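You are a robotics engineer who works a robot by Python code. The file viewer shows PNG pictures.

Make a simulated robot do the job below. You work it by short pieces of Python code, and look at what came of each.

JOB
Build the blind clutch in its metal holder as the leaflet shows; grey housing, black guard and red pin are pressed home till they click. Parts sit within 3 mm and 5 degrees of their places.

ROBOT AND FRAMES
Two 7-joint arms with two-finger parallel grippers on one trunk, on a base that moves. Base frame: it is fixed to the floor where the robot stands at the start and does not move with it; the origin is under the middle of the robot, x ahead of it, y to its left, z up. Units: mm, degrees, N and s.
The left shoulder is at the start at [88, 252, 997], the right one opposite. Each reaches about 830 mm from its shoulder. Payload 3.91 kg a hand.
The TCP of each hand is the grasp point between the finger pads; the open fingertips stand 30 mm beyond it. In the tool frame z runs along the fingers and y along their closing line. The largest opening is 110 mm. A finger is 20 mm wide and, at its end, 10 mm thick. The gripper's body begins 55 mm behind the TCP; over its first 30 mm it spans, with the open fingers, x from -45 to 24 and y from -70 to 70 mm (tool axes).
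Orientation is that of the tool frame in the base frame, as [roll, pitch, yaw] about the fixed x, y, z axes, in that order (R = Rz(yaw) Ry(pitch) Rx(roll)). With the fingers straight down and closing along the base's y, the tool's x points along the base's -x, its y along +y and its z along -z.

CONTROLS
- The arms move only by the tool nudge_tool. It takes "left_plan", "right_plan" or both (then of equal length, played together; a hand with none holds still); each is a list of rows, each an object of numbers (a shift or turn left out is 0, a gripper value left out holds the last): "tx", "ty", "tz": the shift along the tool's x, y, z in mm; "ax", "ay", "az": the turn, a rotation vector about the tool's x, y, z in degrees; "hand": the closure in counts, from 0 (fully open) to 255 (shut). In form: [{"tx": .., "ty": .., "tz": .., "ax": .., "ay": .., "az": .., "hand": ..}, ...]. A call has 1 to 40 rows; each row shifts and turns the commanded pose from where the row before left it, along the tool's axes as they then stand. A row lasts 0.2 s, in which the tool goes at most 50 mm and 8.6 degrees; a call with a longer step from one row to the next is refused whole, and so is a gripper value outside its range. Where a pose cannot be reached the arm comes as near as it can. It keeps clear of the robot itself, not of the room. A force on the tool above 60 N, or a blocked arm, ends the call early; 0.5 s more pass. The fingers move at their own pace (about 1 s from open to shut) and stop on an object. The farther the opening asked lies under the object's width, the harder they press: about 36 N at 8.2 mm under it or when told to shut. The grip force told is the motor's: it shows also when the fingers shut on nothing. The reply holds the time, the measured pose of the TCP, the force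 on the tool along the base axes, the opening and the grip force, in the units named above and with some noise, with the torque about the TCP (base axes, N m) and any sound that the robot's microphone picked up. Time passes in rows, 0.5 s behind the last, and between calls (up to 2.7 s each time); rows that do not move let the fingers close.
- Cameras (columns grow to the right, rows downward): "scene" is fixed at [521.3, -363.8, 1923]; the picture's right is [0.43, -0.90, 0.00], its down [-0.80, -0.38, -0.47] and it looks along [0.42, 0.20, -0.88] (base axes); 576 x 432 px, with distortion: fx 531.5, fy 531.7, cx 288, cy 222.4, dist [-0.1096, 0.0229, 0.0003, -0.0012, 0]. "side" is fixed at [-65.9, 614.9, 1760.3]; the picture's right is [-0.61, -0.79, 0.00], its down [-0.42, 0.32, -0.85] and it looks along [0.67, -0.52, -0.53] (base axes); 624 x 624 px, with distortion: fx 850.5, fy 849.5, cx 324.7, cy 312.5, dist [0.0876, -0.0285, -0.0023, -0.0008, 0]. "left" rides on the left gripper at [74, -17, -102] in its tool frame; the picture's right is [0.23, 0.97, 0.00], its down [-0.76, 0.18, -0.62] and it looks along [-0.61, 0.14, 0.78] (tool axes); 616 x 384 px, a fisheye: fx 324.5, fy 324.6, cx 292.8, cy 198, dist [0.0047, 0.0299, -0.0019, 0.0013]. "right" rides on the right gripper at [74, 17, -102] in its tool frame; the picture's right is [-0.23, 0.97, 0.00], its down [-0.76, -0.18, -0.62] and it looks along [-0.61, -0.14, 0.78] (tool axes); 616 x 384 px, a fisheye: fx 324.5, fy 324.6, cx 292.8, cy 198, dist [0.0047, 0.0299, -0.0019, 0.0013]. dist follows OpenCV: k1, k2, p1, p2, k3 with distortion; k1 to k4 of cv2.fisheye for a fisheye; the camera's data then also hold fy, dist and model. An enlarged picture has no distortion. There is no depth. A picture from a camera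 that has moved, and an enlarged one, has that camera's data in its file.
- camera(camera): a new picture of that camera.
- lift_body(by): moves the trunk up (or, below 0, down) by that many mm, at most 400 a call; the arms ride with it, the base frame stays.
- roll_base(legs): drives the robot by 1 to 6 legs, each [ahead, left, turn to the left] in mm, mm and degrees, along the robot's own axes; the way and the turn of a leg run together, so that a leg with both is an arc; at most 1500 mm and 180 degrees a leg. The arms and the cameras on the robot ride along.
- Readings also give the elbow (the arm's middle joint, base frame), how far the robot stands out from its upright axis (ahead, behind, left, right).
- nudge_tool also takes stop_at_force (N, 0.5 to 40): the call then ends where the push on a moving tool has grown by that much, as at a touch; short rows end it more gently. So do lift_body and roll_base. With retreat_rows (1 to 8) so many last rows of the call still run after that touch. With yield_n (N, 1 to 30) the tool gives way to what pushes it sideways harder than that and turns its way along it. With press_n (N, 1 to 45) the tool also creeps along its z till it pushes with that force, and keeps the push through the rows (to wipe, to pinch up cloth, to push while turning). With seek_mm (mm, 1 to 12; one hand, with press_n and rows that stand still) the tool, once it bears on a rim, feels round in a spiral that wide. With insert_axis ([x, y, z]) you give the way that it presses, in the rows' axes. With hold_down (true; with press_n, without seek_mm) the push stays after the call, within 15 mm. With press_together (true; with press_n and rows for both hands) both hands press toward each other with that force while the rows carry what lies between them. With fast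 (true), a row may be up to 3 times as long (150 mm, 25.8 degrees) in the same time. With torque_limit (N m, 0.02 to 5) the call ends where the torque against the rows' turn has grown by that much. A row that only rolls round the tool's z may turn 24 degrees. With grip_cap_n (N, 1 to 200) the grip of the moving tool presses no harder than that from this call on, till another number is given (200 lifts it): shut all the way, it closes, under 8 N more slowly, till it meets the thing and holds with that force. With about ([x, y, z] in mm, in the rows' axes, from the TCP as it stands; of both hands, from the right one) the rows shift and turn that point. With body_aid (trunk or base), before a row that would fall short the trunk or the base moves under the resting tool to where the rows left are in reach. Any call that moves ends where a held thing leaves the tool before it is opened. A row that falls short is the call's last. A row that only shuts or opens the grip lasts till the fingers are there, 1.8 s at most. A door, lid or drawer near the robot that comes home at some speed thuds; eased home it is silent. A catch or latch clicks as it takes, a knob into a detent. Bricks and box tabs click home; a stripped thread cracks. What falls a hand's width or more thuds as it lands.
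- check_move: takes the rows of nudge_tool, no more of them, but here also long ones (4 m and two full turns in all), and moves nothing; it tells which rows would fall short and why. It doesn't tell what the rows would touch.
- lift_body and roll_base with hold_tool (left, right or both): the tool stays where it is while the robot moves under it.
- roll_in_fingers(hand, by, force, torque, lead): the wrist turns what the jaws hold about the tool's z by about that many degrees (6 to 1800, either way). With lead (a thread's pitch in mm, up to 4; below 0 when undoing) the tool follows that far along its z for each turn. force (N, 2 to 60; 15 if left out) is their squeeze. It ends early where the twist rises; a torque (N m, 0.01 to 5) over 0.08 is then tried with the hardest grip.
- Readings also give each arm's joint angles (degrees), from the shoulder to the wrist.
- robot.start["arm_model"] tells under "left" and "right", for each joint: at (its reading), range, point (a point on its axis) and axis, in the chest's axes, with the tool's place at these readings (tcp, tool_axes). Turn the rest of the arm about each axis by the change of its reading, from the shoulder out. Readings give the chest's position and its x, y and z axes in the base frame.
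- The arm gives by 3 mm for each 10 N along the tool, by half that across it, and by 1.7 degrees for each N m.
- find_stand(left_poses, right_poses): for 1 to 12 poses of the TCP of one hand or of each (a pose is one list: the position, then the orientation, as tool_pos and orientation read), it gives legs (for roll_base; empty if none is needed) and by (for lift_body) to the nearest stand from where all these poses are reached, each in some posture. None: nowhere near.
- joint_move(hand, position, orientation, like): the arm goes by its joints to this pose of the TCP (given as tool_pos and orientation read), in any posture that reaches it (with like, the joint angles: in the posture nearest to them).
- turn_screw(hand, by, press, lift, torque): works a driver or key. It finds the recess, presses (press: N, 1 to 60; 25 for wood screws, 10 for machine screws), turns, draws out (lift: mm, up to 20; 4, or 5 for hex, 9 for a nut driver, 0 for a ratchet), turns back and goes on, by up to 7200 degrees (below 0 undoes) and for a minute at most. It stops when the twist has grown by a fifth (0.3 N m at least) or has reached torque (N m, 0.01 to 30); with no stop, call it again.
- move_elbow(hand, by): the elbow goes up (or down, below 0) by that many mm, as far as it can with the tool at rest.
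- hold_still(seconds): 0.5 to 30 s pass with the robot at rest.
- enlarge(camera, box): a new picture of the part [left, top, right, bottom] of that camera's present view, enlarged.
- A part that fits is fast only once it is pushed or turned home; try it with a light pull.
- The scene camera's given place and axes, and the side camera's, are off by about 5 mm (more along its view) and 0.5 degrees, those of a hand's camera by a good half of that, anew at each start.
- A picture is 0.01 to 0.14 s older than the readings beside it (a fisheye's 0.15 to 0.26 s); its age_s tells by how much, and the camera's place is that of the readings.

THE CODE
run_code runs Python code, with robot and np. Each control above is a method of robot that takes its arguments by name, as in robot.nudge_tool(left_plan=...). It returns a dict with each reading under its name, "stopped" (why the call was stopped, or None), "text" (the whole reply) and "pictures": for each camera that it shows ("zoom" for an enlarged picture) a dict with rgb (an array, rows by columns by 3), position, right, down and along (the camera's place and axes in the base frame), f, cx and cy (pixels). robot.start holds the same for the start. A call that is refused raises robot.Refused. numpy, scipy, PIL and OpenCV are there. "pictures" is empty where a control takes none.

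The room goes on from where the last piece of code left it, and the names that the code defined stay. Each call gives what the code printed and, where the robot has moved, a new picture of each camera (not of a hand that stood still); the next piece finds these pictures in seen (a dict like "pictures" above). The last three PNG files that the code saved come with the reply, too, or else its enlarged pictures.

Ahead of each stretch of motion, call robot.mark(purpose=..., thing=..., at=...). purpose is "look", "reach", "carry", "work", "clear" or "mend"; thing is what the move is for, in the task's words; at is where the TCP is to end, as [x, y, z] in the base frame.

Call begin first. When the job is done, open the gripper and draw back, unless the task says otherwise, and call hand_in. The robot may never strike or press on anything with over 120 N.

Request:
begin()

```text
The code runs in /workdir/runs/start0.
clock: 0.0
left_tool_pos: [409.1, 137.1, 1132.2]
left_orientation: [-180.0, 0.0, -179.9]
left_ft_force: [0.1, 0.5, -0.2]
left_wrist_torque: [-0.01, -0.03, -0.05]
left_gripper_width: 110.2
left_grasp_force: 0.1
left_joint angles: [160.5, 30.8, -75.6, 96.7, 126.7, -115.2, 78.4]
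left_elbow: [332.1, 397.8, 1175.4]
right_tool_pos: [390.2, -184.2, 1138.0]
right_orientation: [179.9, 0.0, 179.8]
right_ft_force: [-0.3, -0.3, 0.1]
right_wrist_torque: [-0.02, 0.0, -0.03]
right_gripper_width: 109.8
right_grasp_force: 0.0
right_joint angles: [165.7, 39.1, -79.8, 101.3, -49.1, 115.2, -105.3]
right_elbow: [293.6, -439.2, 1177.3]
trunk travel left (down, up): [-256.0, 258.0]
robot x, y, heading: [0.8, 2.9, 0.1]
stands out: [455.0, 321.0, 469.0, 510.0]
chest position: [71.8, 0.1, 1009.9]
chest axes: [[0.8103, 0.0, -0.586], [0.0, 1.0, 0.0], [0.586, 0.0, 0.8103]]
at 0 s; pictures: scene, right, left, side
```

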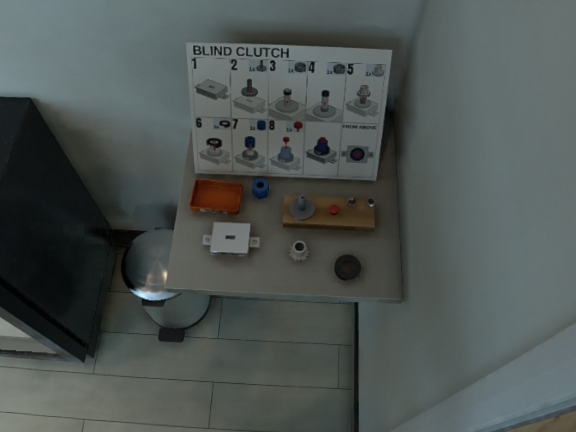

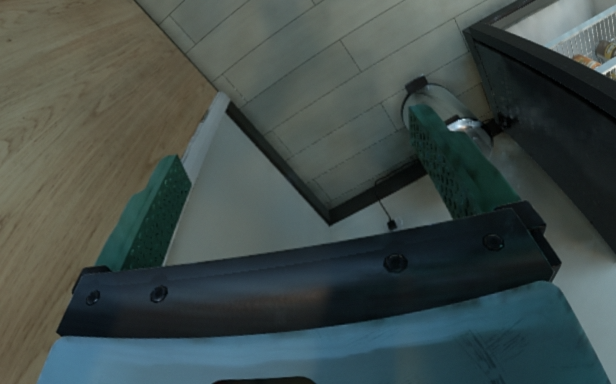

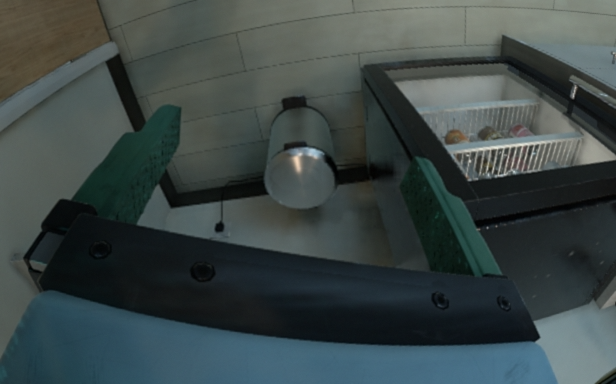

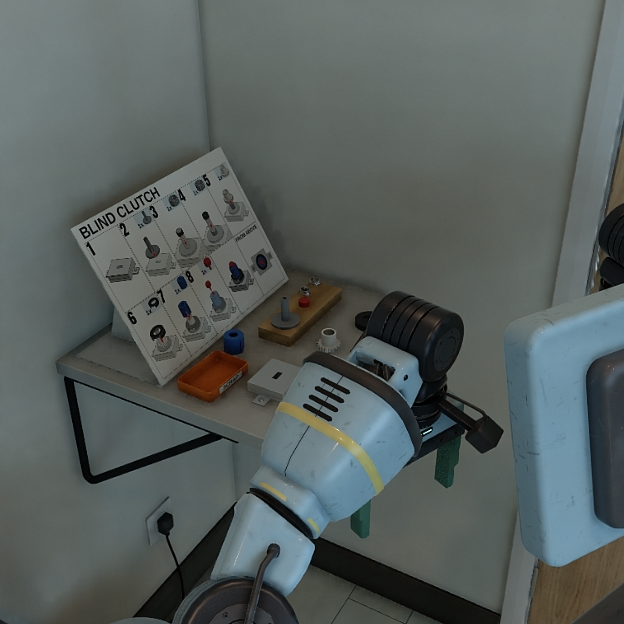

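```python
from PIL import Image
def z(cam,box,name):
    r=robot.enlarge(camera=cam,box=box)
    p=r['pictures']['zoom']
    Image.fromarray(p['rgb']).save(name)
    return p
p1=z('scene',[185,40,295,122],'a.png')
p2=z('scene',[285,40,395,122],'b.png')
p3=z('scene',[185,105,295,187],'c.png')
print({k:v for k,v in p1.items() if k!='rgb'}, p1['rgb'].shape)
print(robot.start.keys())
print(robot.start['arm_model'])
```

```text
{'position': array([ 521.3, -363.8, 1923. ]), 'right': array([ 0.4331, -0.9013,  0.    ]), 'down': array([-0.7971, -0.3831, -0.4668]), 'along': array([ 0.4207,  0.2022, -0.8844]), 'f': 2731.4, 'cx': 538.3, 'cy': 953.3, 'age_s': 0.047} (435, 576, 3)
dict_keys(['stopped', 'text', 'clock', 'left_tool_pos', 'left_orientation', 'left_ft_force', 'left_wrist_torque', 'left_gripper_width', 'left_grasp_force', 'left_joint angles', 'left_elbow', 'right_tool_pos', 'right_orientation', 'right_ft_force', 'right_wrist_torque', 'right_gripper_width', 'right_grasp_force', 'right_joint angles', 'right_elbow', 'trunk travel left (down, up)', 'robot x, y, heading', 'stands out', 'chest position', 'chest axes', 'pictures', 'arm_model'])
{'left': {'at': [160.45, 30.77, -75.63, 96.67, 126.69, -115.17, 78.4], 'range': [[-66.0, 170.0], [-23.0, 147.0], [-147.0, 147.0], [2.0, 144.0], [-164.0, 164.0], [-115.0, 115.0], [-172.0, 172.0]], 'point': [[20.0, 182.0, 0.0], [20.0, 252.0, 0.0], [48.7, 303.1, 80.8], [113.6, 397.3, 286.0], [112.1, 322.5, 356.5], [91.0, 137.4, 450.9], [123.2, 137.4, 406.4]], 'axis': [[0.0, -1.0, 0.0], [-0.9424, 0.0, 0.3346], [-0.2875, -0.5116, -0.8097], [0.9554, -0.2132, -0.2045], [0.101, 0.8862, -0.4522], [-0.7935, -0.2025, -0.5739], [-0.5861, 0.0003, 0.8102]], 'slides': [False, False, False, False, False, False, False], 'tcp': [202.3, 137.3, 297.0], 'tool_axes':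 [[-0.8102, -0.0015, -0.5861], [-0.001, 1.0, -0.0011], [0.5861, -0.0003, -0.8102]]}, 'right': {'at': [165.72, 39.1, -79.83, 101.27, -49.12, 115.16, -105.27], 'range': [[-66.0, 170.0], [-23.0, 147.0], [-147.0, 147.0], [2.0, 144.0], [-164.0, 164.0], [-115.0, 115.0], [-172.0, 172.0]], 'point': [[20.0, -182.0, 0.0], [20.0, -252.0, 0.0], [39.1, -315.0, 75.1], [83.2, -439.0, 269.6], [83.3, -367.3, 343.3], [71.8, -185.1, 444.8], [104.0, -185.0, 400.2]], 'axis': [[0.0, -1.0, 0.0], [0.9691, 0.0, -0.2467], [0.1915, -0.6307, 0.752], [-0.9813, -0.137, 0.1349], [-0.055, 0.8723, 0.4858], [-0.7816, 0.2652, -0.5646], [0.5858, 0.0008, -0.8105]], 'slides': [False, False, False, False, False, False, False], 'tcp': [183.1, -184.9, 290.8], 'tool_axes': [[-0.8105, 0.002, -0.5858], [0.0011, 1.0, 0.0018], [0.5858, 0.0008, -0.8105]]}}
at 0 s; pictures: a.png, b.png, c.png
```

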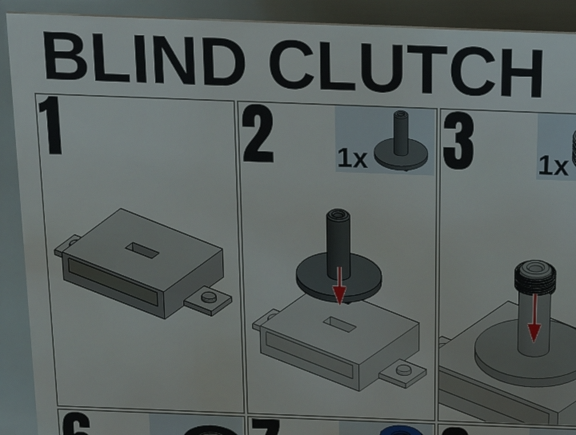

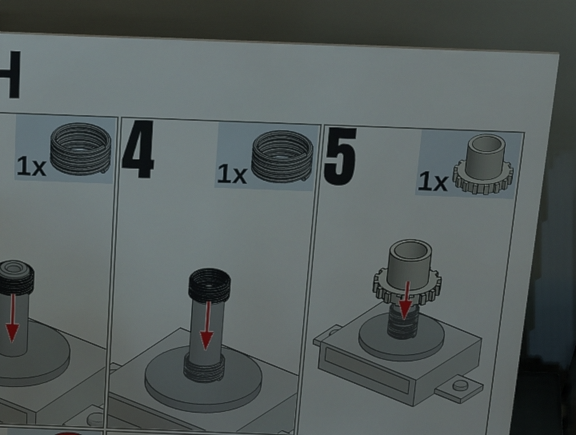

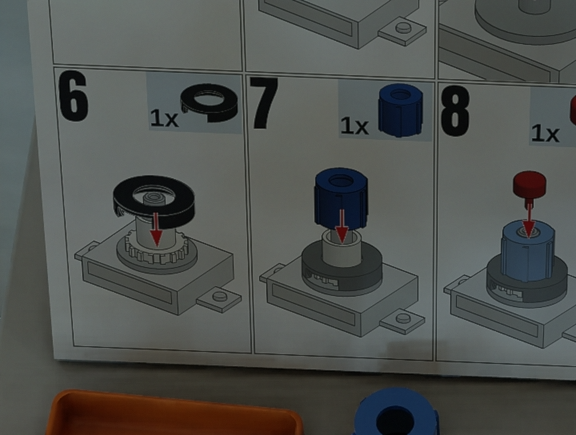

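```python
p4=z('scene',[285,105,395,187],'a.png')
p5=z('scene',[185,170,295,265],'b.png')
p6=z('scene',[275,185,395,290],'c.png')
```

```text
at 0 s; pictures: a.png, b.png, c.png
```

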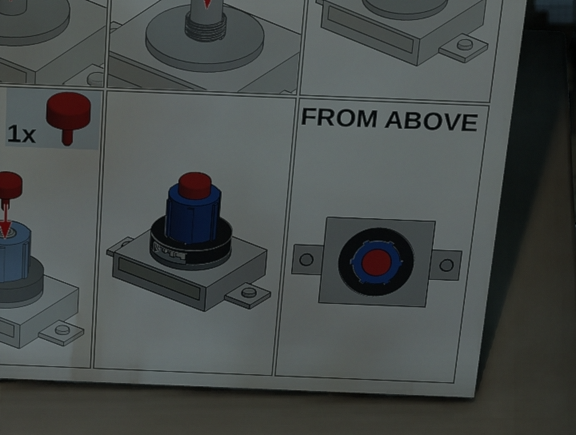

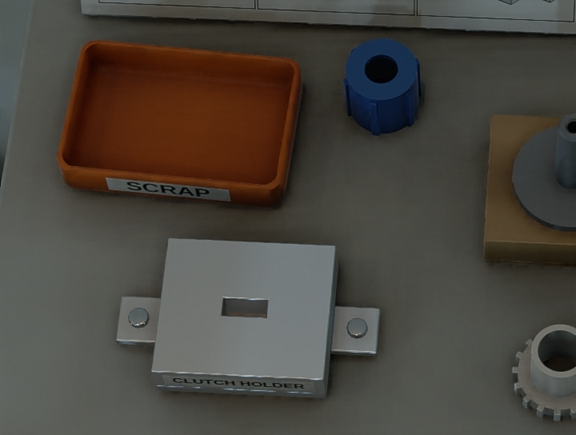

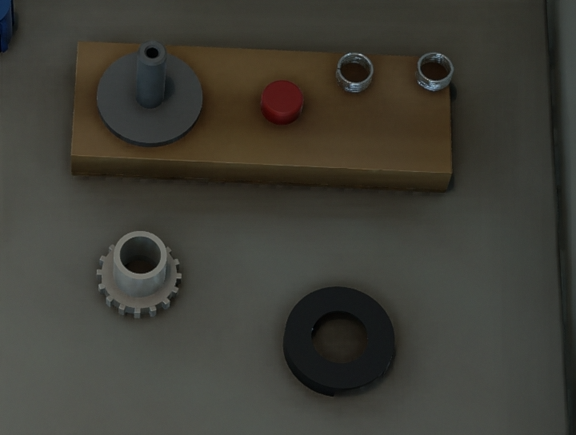

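```python
import cv2
def zz(cam,cx,cy,w,h=None,name='a.png',up=2,gamma=0.7):
    h=h or w*0.75
    r=robot.enlarge(camera=cam,box=[int(cx-w/2),int(cy-h/2),int(cx+w/2),int(cy+h/2)])
    p=r['pictures']['zoom']
    im=p['rgb']
    im=(255*(im/255.)**gamma).astype(np.uint8)
    im=cv2.resize(im,None,fx=up,fy=up,interpolation=cv2.INTER_CUBIC)
    Image.fromarray(im).save(name)
    return p
zz('scene',250,90,60,60,'a.png');zz('scene',215,145,56,56,'b.png');zz('scene',340,150,80,60,'c.png');
```

```text
at 0 s; pictures: a.png, b.png, c.png
```

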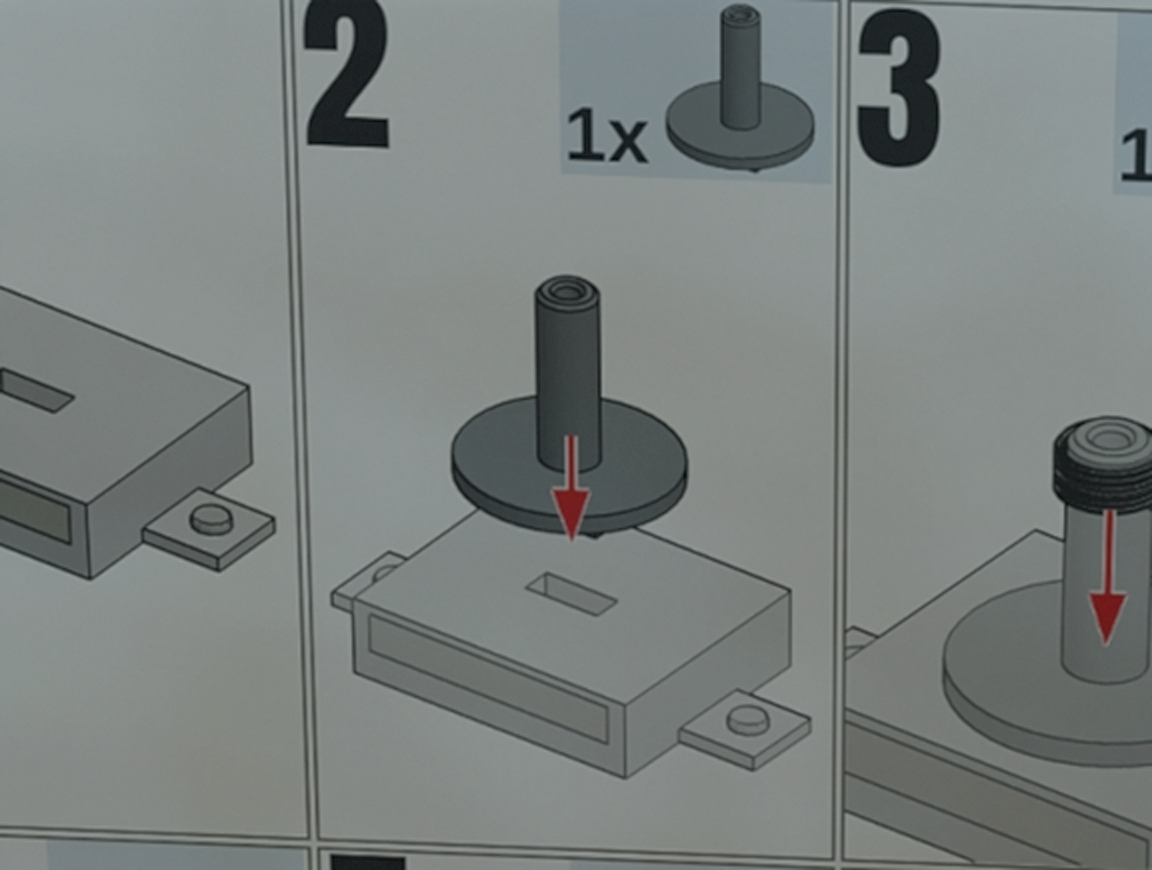

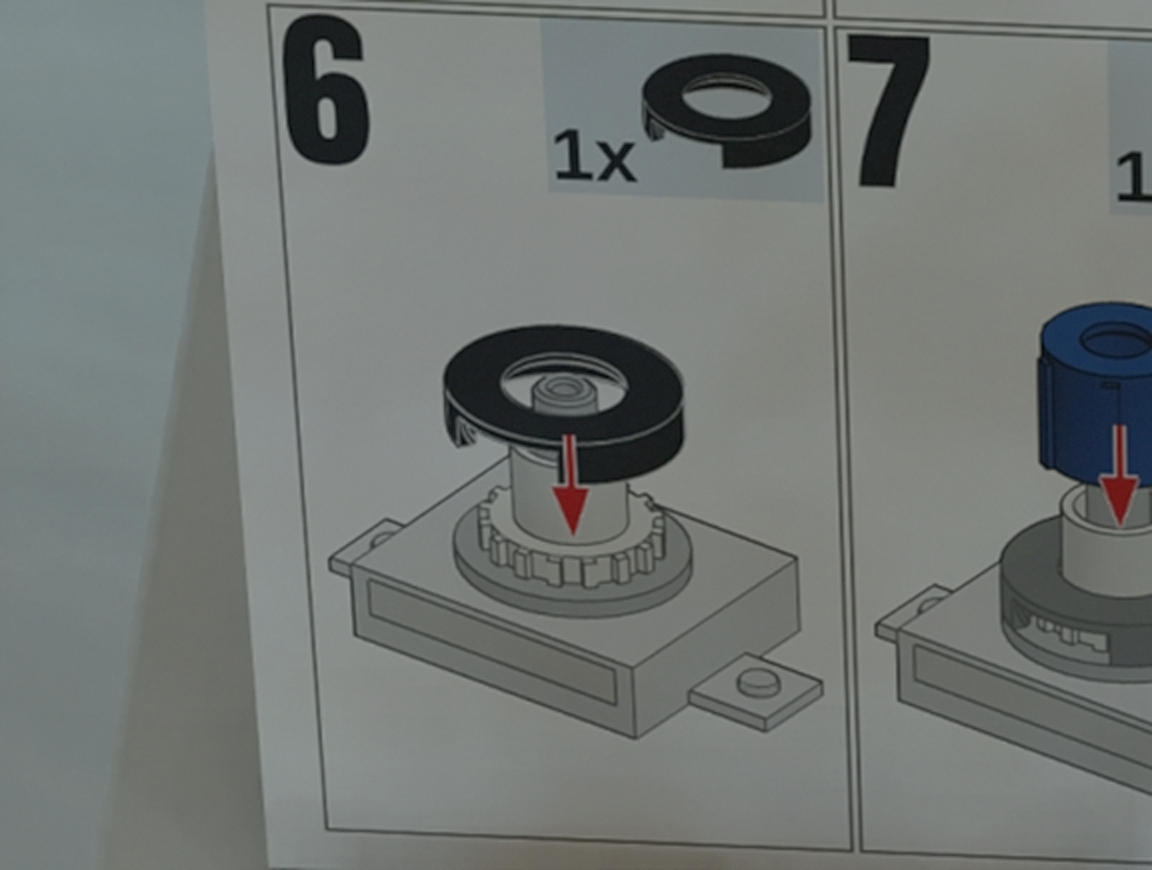

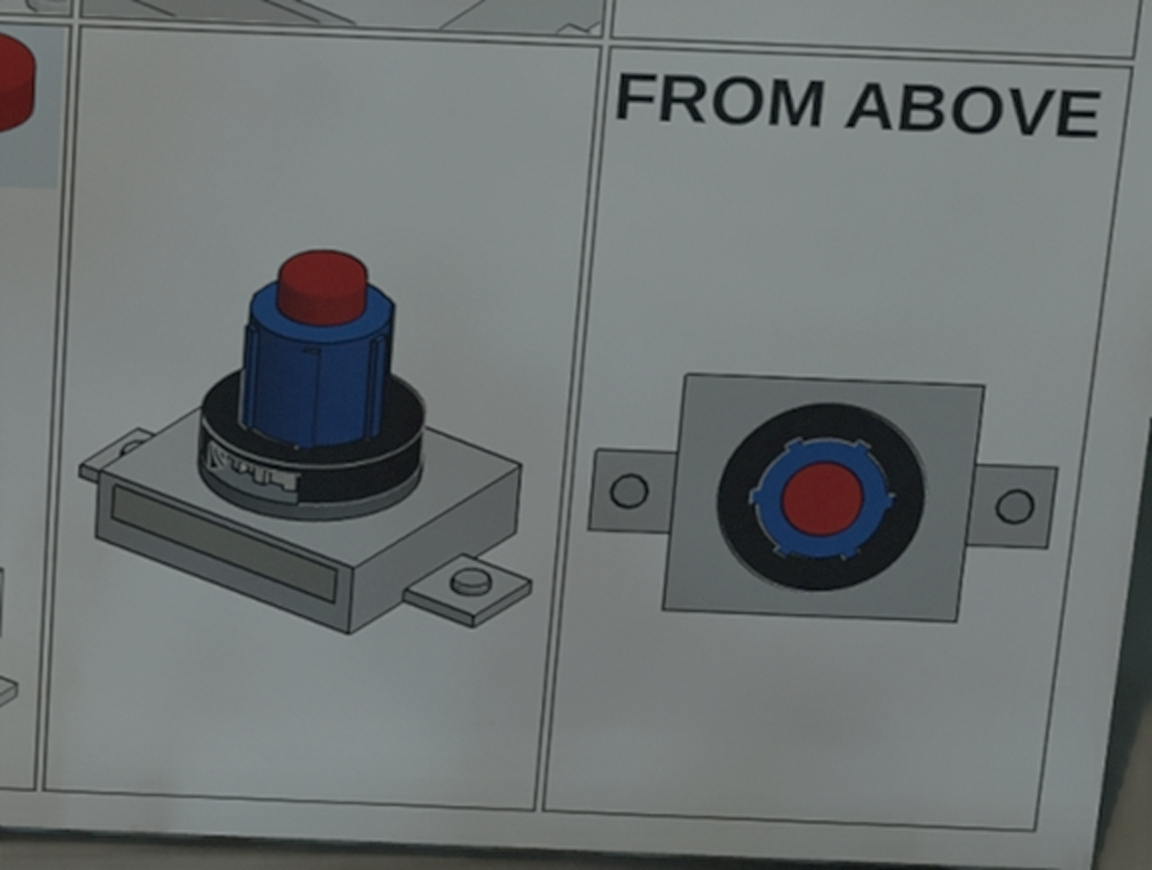

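```python
s1=zz('side',300,310,104,104,'a.png');s2=zz('side',260,370,104,104,'b.png');s3=zz('side',345,330,80,80,'c.png');
```

```text
at 0 s; pictures: a.png, b.png, c.png
```

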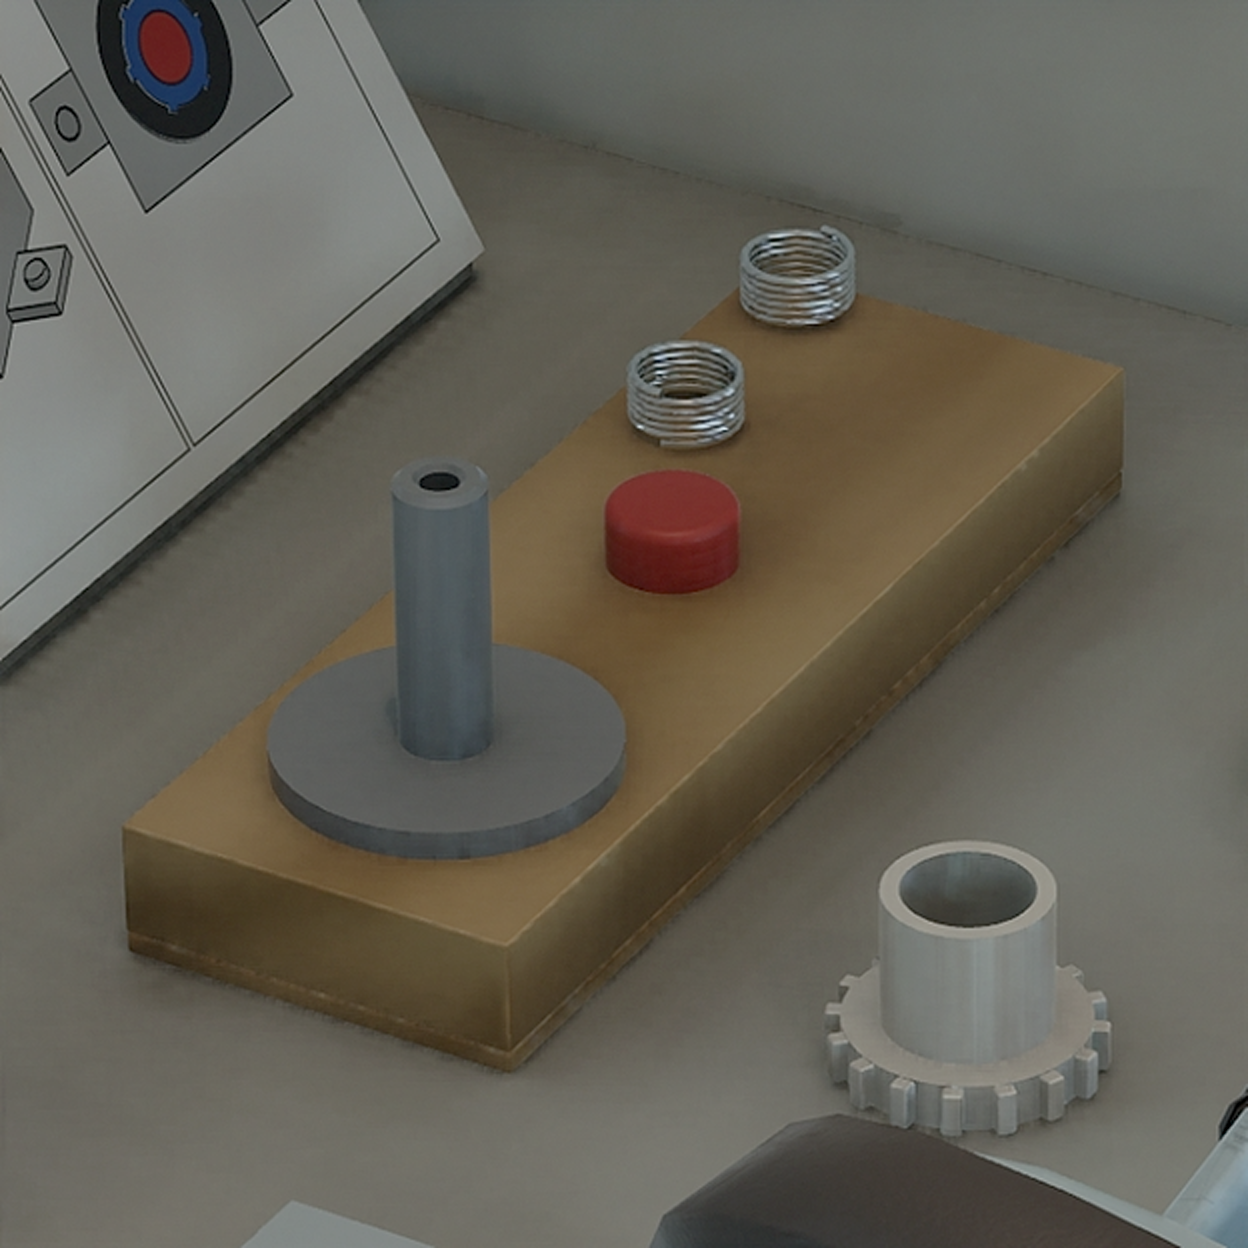

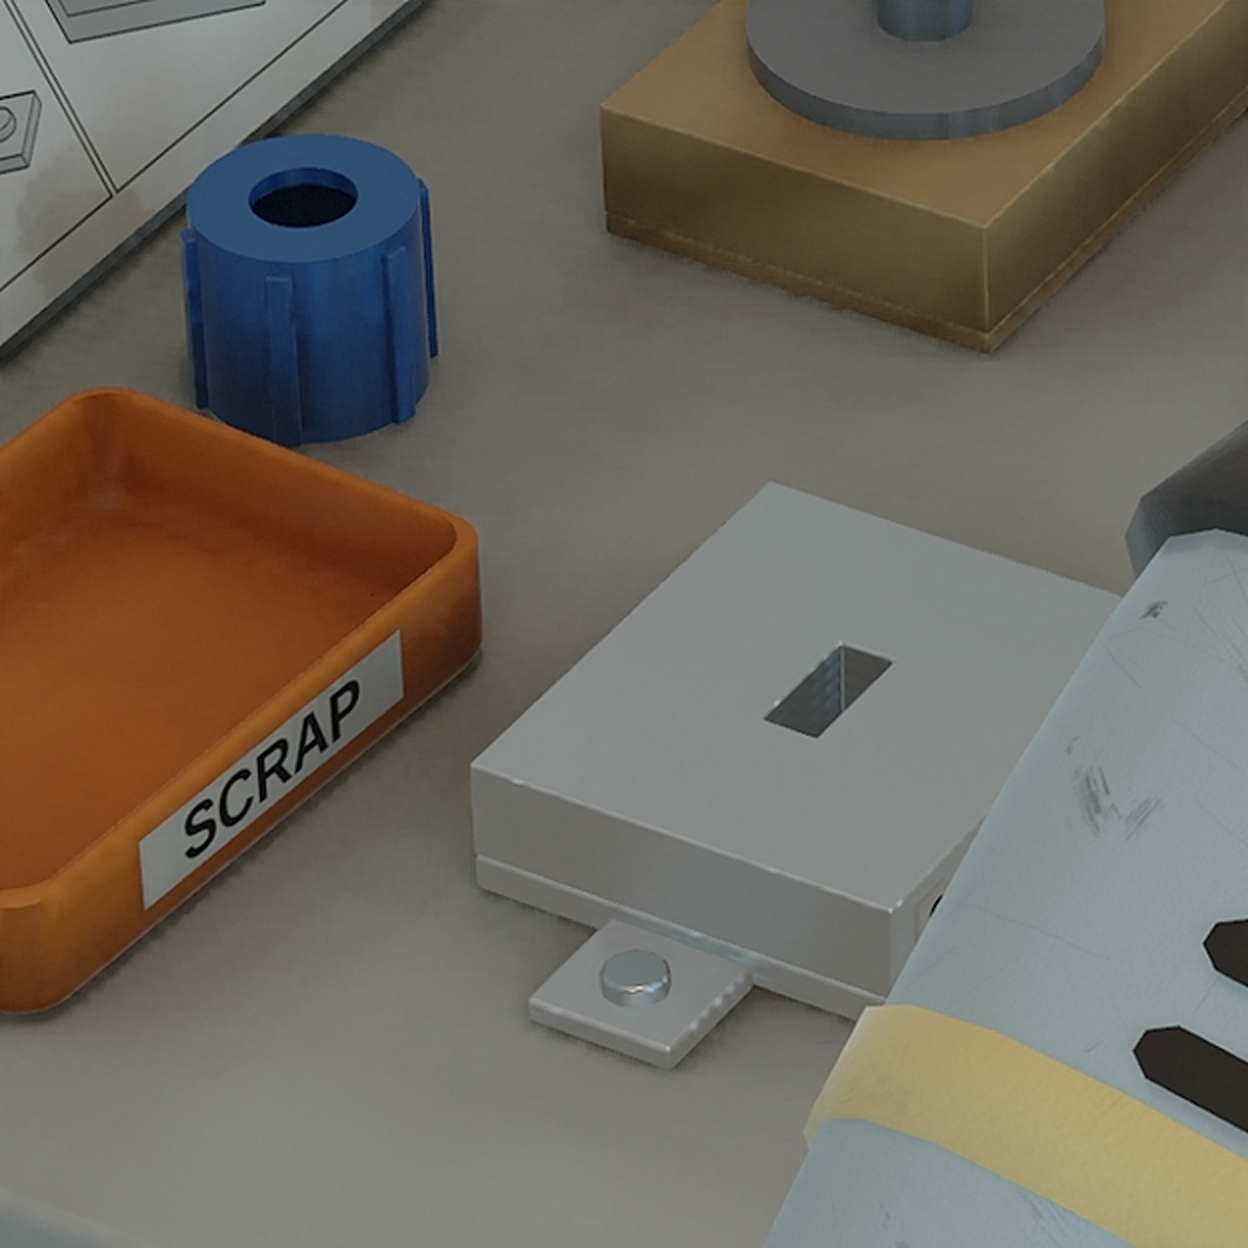

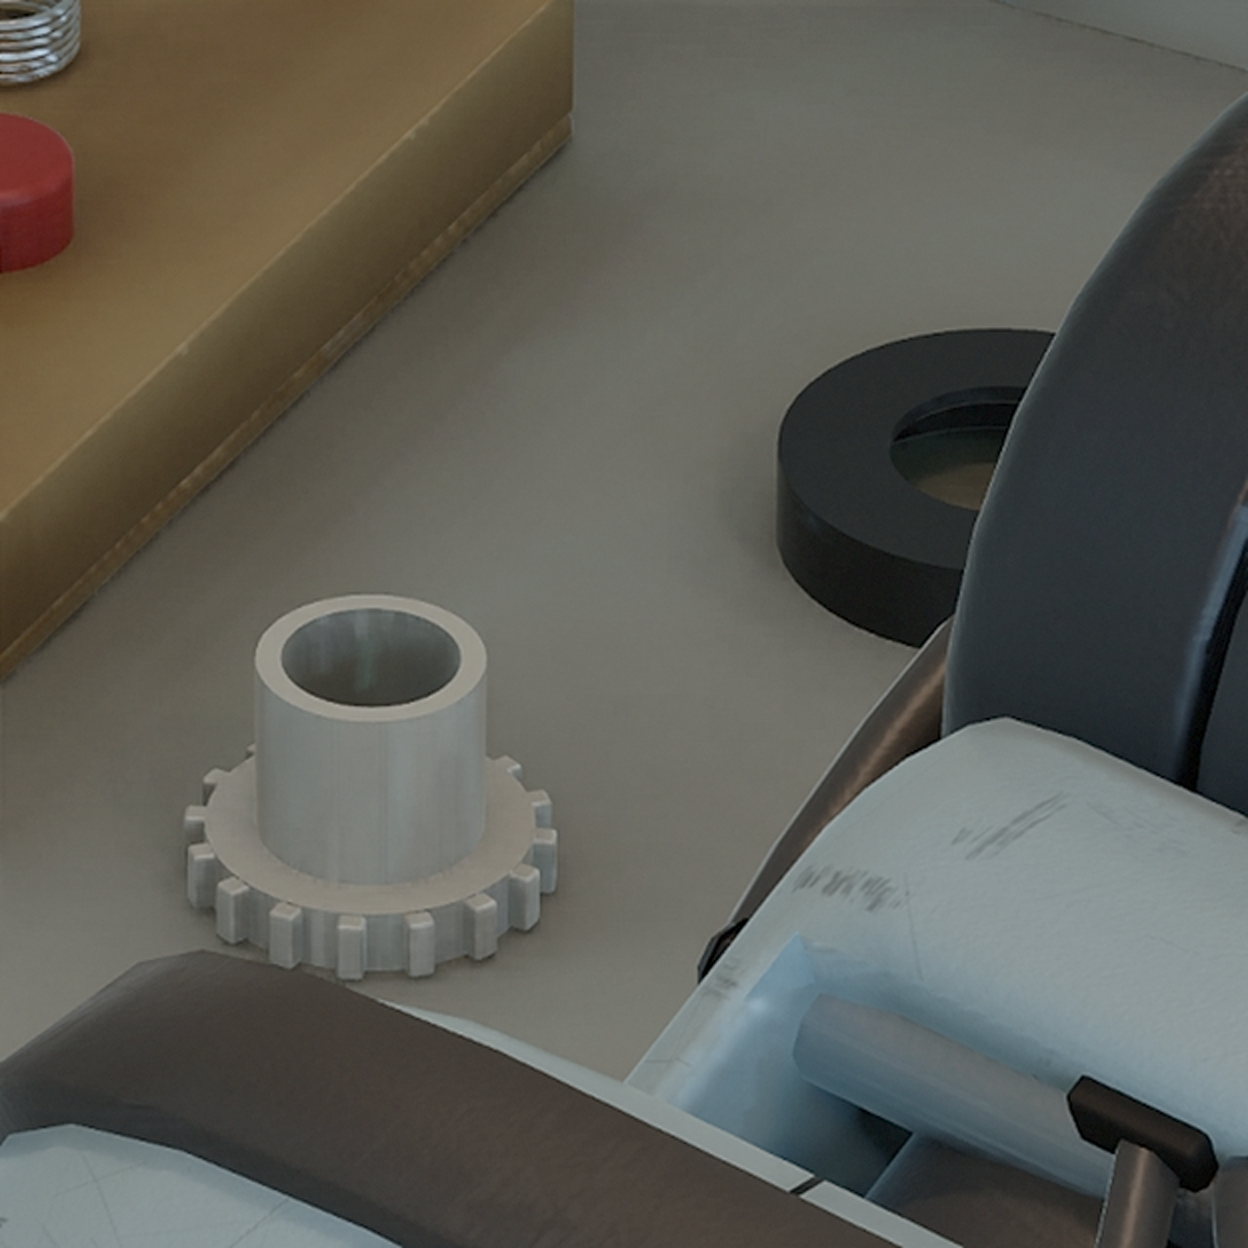

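```python
c1=zz('scene',330,215,96,72,'a.png');c2=zz('scene',235,220,96,72,'b.png');c3=zz('scene',325,258,96,72,'c.png',gamma=0.5);
```

```text
at 0 s; pictures: a.png, b.png, c.png
```

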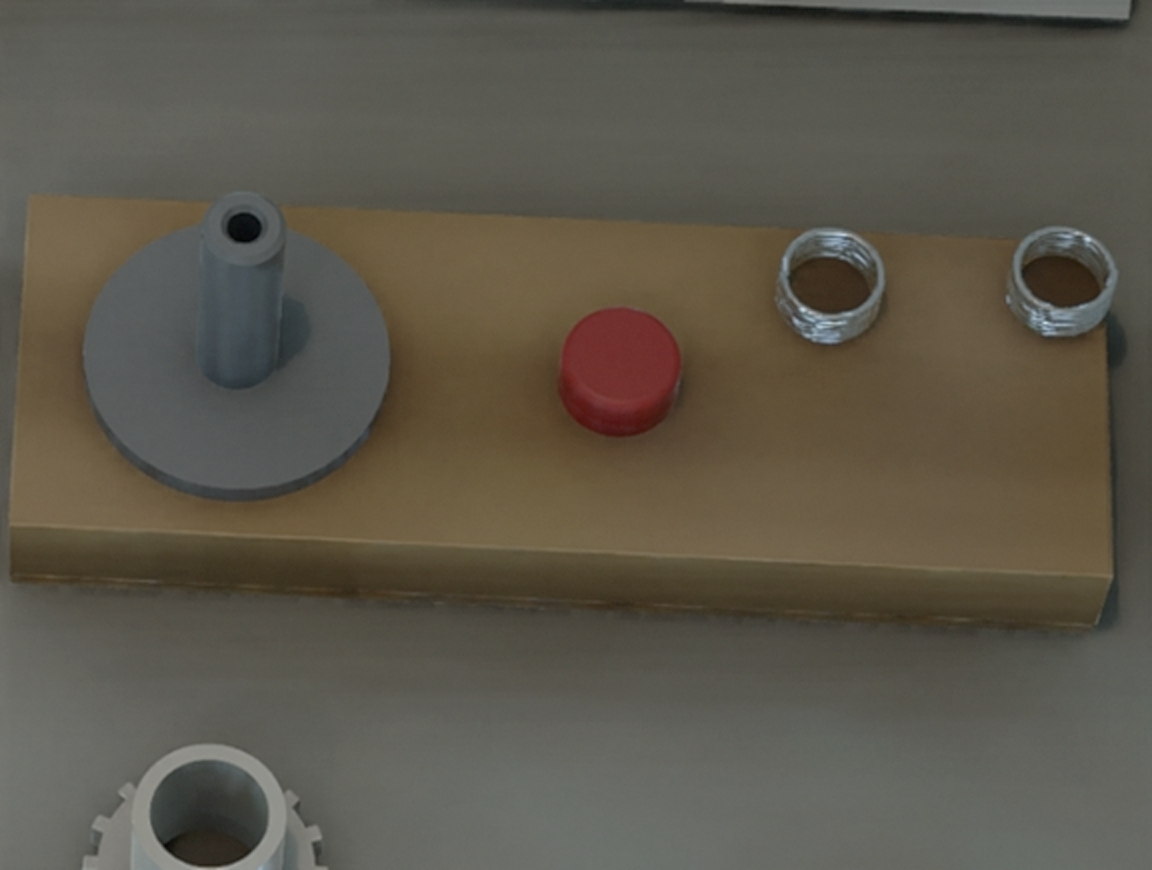

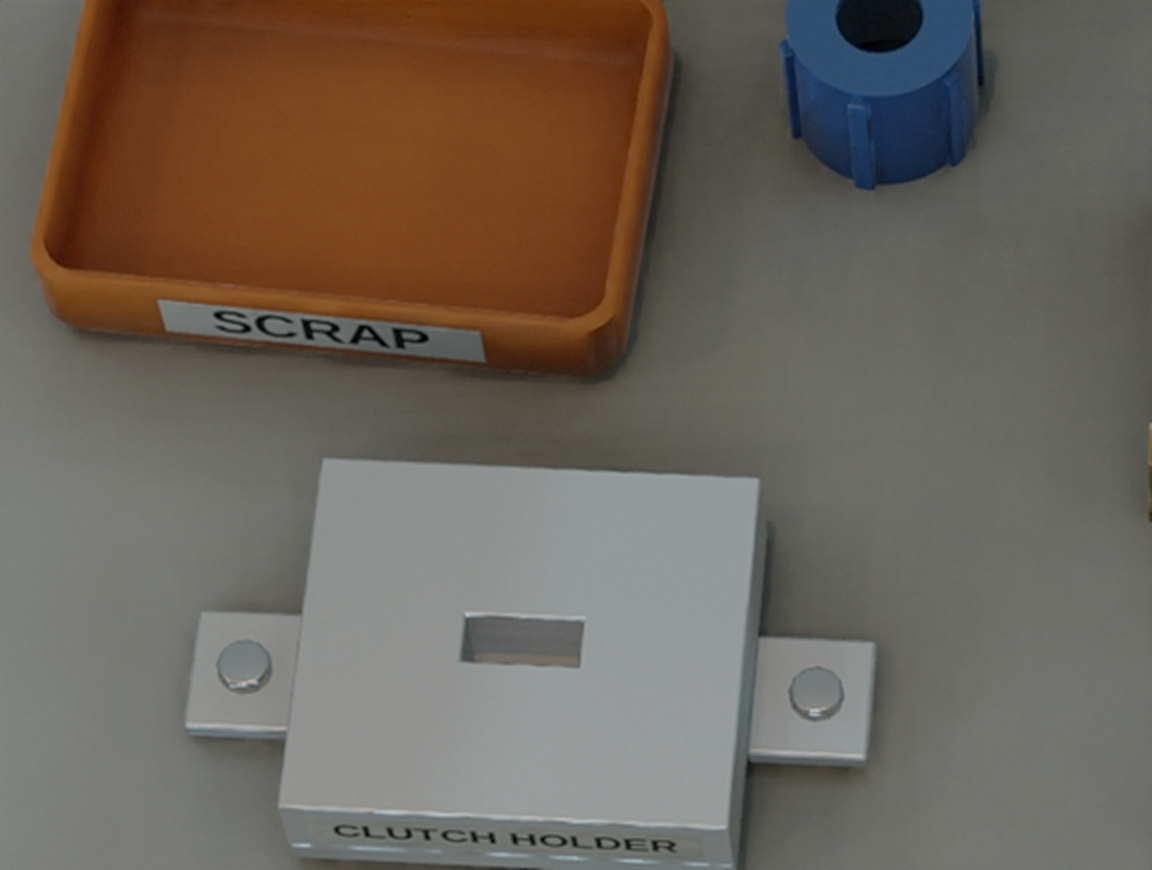

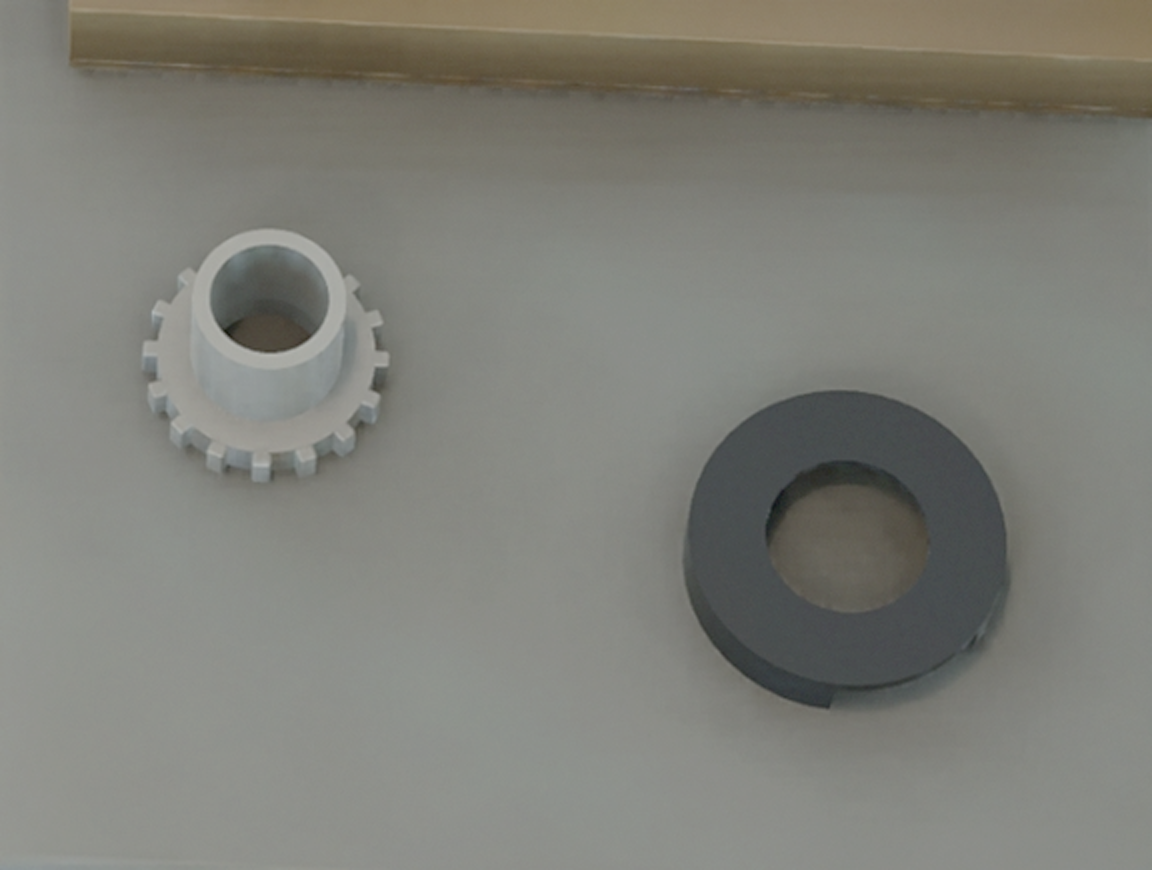

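```python
np.set_printoptions(precision=1,suppress=True,linewidth=160)
def ray(p,u,v,up=2):
    u=(u+0.5)/up-0.5; v=(v+0.5)/up-0.5
    d=np.array(p['along'])+np.array(p['right'])*(u-p['cx'])/p['f']+np.array(p['down'])*(v-p['cy'])/p.get('fy',p['f'])
    return np.array(p['position'],float),d/np.linalg.norm(d)
def tri(*rs):
    A=np.zeros((3,3));b=np.zeros(3)
    for o,d in rs:
        M=np.eye(3)-np.outer(d,d);A+=M;b+=M@o
    x=np.linalg.solve(A,b)
    return x,[round(float(np.linalg.norm(np.cross(x-o,d))),2) for o,d in rs]
def onz(r,z):
    o,d=r;return o+d*(z-o[2])/d[2]
def proj(p,X,up=2):
    X=np.atleast_2d(X)-np.array(p['position'])
    zc=X@np.array(p['along'])
    u=p['cx']+p['f']*(X@np.array(p['right']))/zc; v=p['cy']+p.get('fy',p['f'])*(X@np.array(p['down']))/zc
    return np.stack([(u+.5)*up-.5,(v+.5)*up-.5],-1)
pairs={
'post':((c1,243,227),(s1,439,481)),
'red':((c1,621,357),(s1,672,505)),
'sp1':((c1,832,274),(s1,686,371)),
'sp2':((c1,1064,272),(s1,798,257)),
'gear':((c1,209,812),(s1,968,889)),
'blkFL':((c1,11,524),(s1,507,946)),
'blkBL':((c1,28,196),(s1,123,826)),
'blkFR':((c1,1113,575),(s1,1124,370)),
'hBL':((c2,323,459),(s2,472,765)),
'hBR':((c2,759,479),(s2,771,482)),
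'hFL':((c2,280,805),(s2,892,910)),
'slBL':((c2,464,612),(s2,763,719)),
'slBR':((c2,586,618),(s2,840,640)),
'slFL':((c2,460,662),(s2,818,738)),
'slFR':((c2,581,668),(s2,895,658)),
'blue':((c2,879,15),(s2,303,197)),
'boltL':((c2,244,662),(s2,635,970)),
}
P={}
for k,(a,b) in pairs.items():
    P[k],e=tri(ray(*a),ray(*b));print(k,P[k],e)
print(c1['f'],s1['f'])
```

```text
post [1044.5 -146.4  954.8] [3.99, 3.99]
red [1071.9 -210.6  913.6] [3.98, 3.98]
sp1 [1105.2 -238.3  913.1] [3.77, 3.77]
sp2 [1124.5 -276.3  912.5] [3.57, 3.57]
gear [ 957.6 -181.4  910.8] [4.26, 4.26]
blkFL [ 997.4 -123.4  903.4] [4.44, 4.44]
blkBL [1060.9  -96.1  903.5] [4.35, 4.35]
blkFR [1075.3 -306.8  902.5] [3.76, 3.76]
hBL [933.3  12.5 901.8] [5.09, 5.09]
hBR [964.2 -60.5 901.7] [4.78, 4.78]
hFL [869.6 -14.7 901.9] [5.17, 5.17]
slBL [916.8 -25.8 902.2] [5.24, 5.24]
slBR [925.7 -45.7 901.8] [4.88, 4.88]
slFL [908.2 -29.6 901.9] [4.88, 4.88]
slFR [916.8 -49.4 901.8] [4.55, 4.55]
blue [1055.7  -38.8  912.9] [4.67, 4.67]
boltL [896.7  10.4 886.8] [5.22, 5.22]
3175.8 5096.3
at 0 s; pictures: none, as the robot has not moved
```

```python
S=robot.start['pictures']
print({k:v for k,v in S['scene'].items() if k!='rgb'})
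print({k:v for k,v in S['left'].items() if k!='rgb'})
fs=zz('scene',288,216,576,432,'a.png');fd=zz('side',312,312,624,624,'b.png')
print({k:v for k,v in fs.items() if k!='rgb'})
```

```text
{'position': array([ 521.3, -363.8, 1923. ]), 'right': array([ 0.4, -0.9,  0. ]), 'down': array([-0.8, -0.4, -0.5]), 'along': array([ 0.4,  0.2, -0.9]), 'f': 531.5, 'cx': 288.0, 'cy': 222.4, 'fy': 531.7, 'dist': array([-0.1,  0. ,  0. , -0. ,  0. ]), 'model': 'radial', 'age_s': 0.047}
{'position': array([ 336. ,  120.9, 1232.7]), 'right': array([-0.2,  1. , -0. ]), 'down': array([0.8, 0.2, 0.6]), 'along': array([ 0.6,  0.1, -0.8]), 'f': 324.5, 'cx': 292.8, 'cy': 198.0, 'fy': 324.6, 'dist': array([ 0.,  0., -0.,  0.]), 'model': 'fisheye', 'age_s': 0.189}
{'position': array([ 521.3, -363.8, 1923. ]), 'right': array([ 0.4, -0.9,  0. ]), 'down': array([-0.8, -0.4, -0.5]), 'along': array([ 0.4,  0.2, -0.9]), 'f': 504.3, 'cx': 287.1, 'cy': 223.8, 'age_s': 0.047}
at 0 s; pictures: a.png, b.png
```

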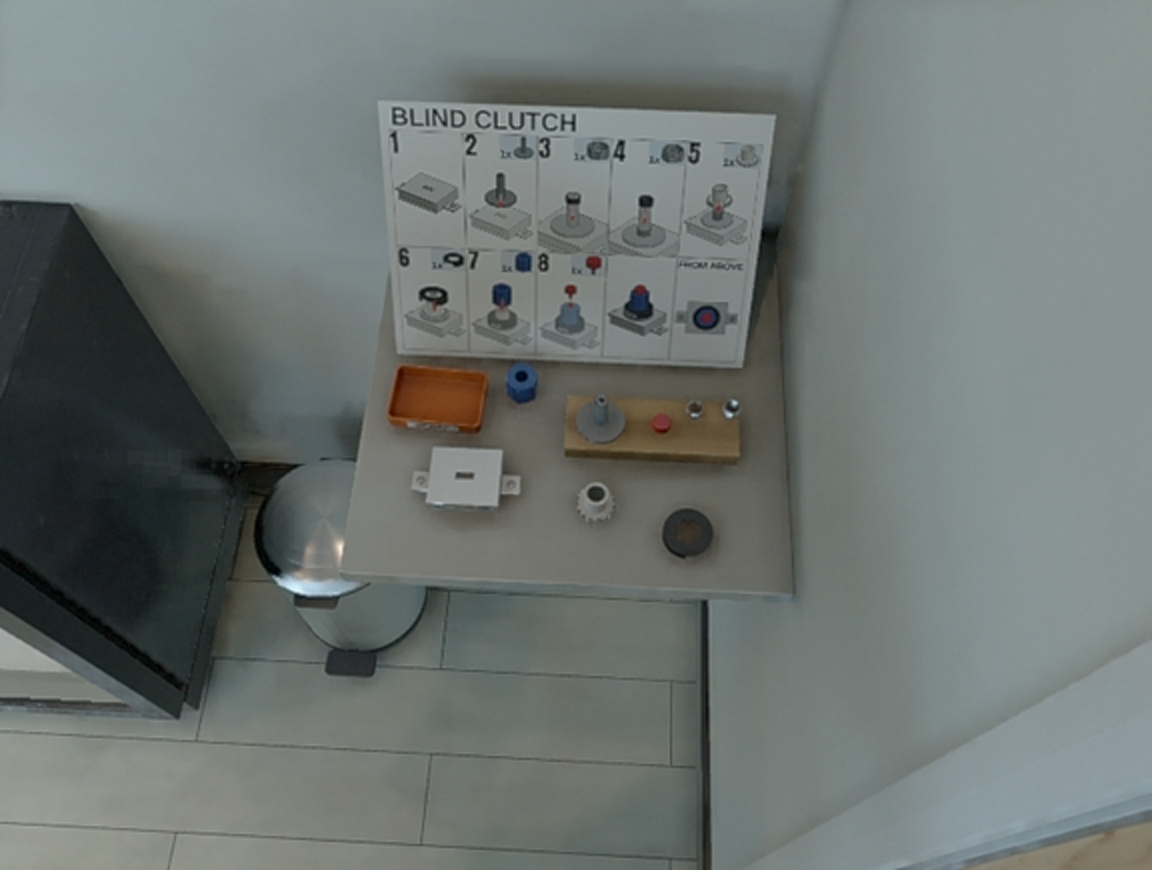

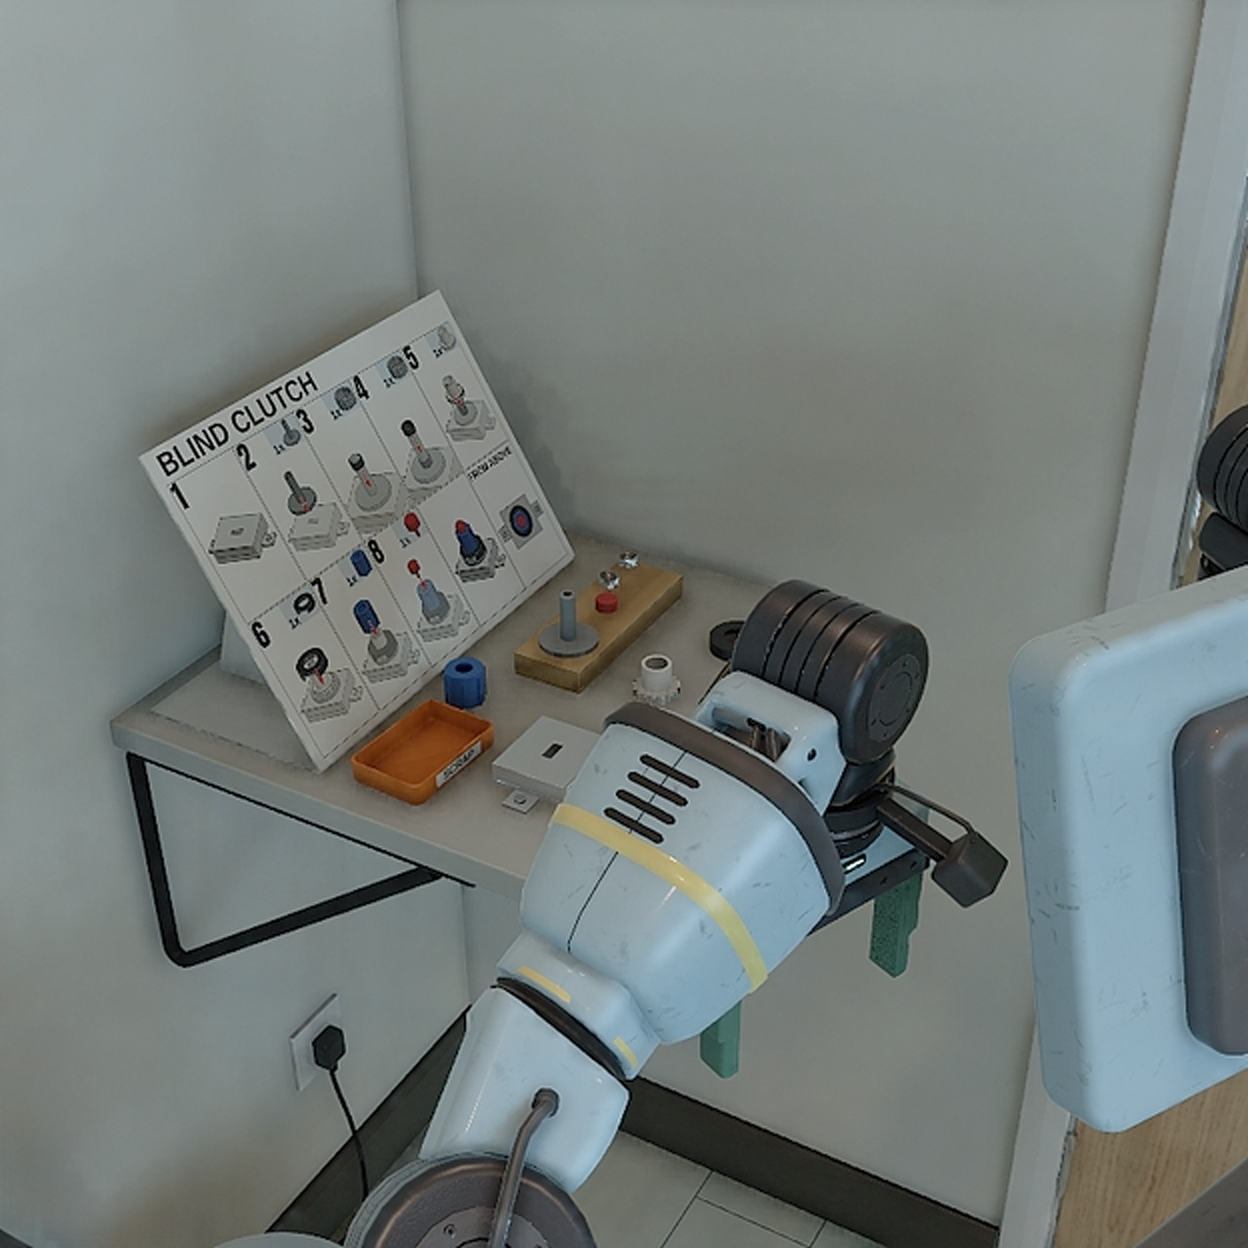

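```python
th=np.radians(23.0)
U=np.array([np.cos(th),np.sin(th),0]);V=np.array([-np.sin(th),np.cos(th),0]);Z=np.array([0,0,1.])
def uv(X): return np.array([X@U,X@V,X[2]])
for k in P: print(k,uv(P[k]))
print()
for n,(u,v,zv) in dict(shFL=(341,571,881),shFR=(794,593,881),shBR=(777,232,881),wall1=(700,600,0),wall2=(702,860,0),frFloorF=(197,708,0),frFloorB=(247,480,0),backwall=(270,492,0),binfront=(352,676,10),binR=(426,595,0),guard=(688,531,895)).items():
    X=onz(ray(fs,u,v),zv);print(n,X,uv(X))
for n,(a,b) in dict(lTL=((379,101),(141,457)),lTR=((775,115),(439,290)),lBL=((398,353),(321,770)),lBR=((742,367),(575,556))).items():
    X,e=tri(ray(fs,*a),ray(fd,*b));print(n,X,uv(X),e)
print(uv(np.array([0,0,0.])),uv(np.array([293.6,-439.2,1177.3])))
l0=zz('left',308,192,616,384,'a.png');r0=zz('right',308,192,616,384,'b.png')
print({k:v for k,v in l0.items() if k!='rgb'})
```

```text
post [ 904.3 -542.9  954.8]
red [ 904.4 -612.7  913.6]
sp1 [ 924.2 -651.2  913.1]
sp2 [ 927.2 -693.8  912.5]
gear [ 810.6 -541.2  910.8]
blkFL [ 869.8 -503.3  903.4]
blkBL [ 939.  -503.   903.5]
blkFR [ 869.9 -702.5  902.5]
hBL [ 863.9 -353.2  901.8]
hBR [ 863.9 -432.4  901.7]
hFL [ 794.7 -353.3  901.9]
slBL [ 833.9 -382.   902.2]
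slBR [ 834.3 -403.8  901.8]
slFL [ 824.4 -382.1  901.9]
slFR [ 824.7 -403.7  901.8]
blue [ 956.7 -448.2  912.9]
boltL [ 829.5 -340.8  886.8]

shFL [768.4  39.5 881. ] [ 722.8 -263.8  881. ]
shFR [ 959.8 -417.3  881. ] [ 720.4 -759.1  881. ]
shBR [1422.4 -226.3  881. ] [1220.9 -764.1  881. ]
wall1 [1235.3 -298.3    0. ] [1020.5 -757.2    0. ]
wall2 [ 789.3 -485.5    0. ] [ 536.9 -755.3    0. ]
frFloorF [623.  480.3   0. ] [761.1 198.7   0. ]
frFloorB [1066.2  669.     0. ] [1242.8  199.2    0. ]
backwall [1063.7  609.3    0. ] [1217.2  145.2    0. ]
binfront [801.4 244.3  10. ] [833.2 -88.3  10. ]
binR [1007.4  200.1    0. ] [1005.5 -209.4    0. ]
guard [ 971.2 -286.4  895. ] [ 782.1 -643.1  895. ]
lTL [1172.4  178.6 1144.8] [1149.  -293.7 1144.8] [5.11, 5.11]
lTR [1337.7 -206.2 1144.4] [1150.8 -712.5 1144.4] [3.5, 3.5]
lBL [1034.3  121.   885.9] [ 999.4 -292.7  885.9] [5.55, 5.55]
lBR [1199.4 -263.7  884.8] [1001.  -711.4  884.8] [4.13, 4.13]
[0. 0. 0.] [  98.7 -519.  1177.3]
{'position': array([ 336. ,  120.9, 1232.7]), 'right': array([-0.2,  1. , -0. ]), 'down': array([0.8, 0.2, 0.6]), 'along': array([ 0.6,  0.1, -0.8]), 'f': 195.1, 'cx': 279.5, 'cy': 316.2, 'age_s': 0.189}
at 0 s; pictures: a.png, b.png
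```

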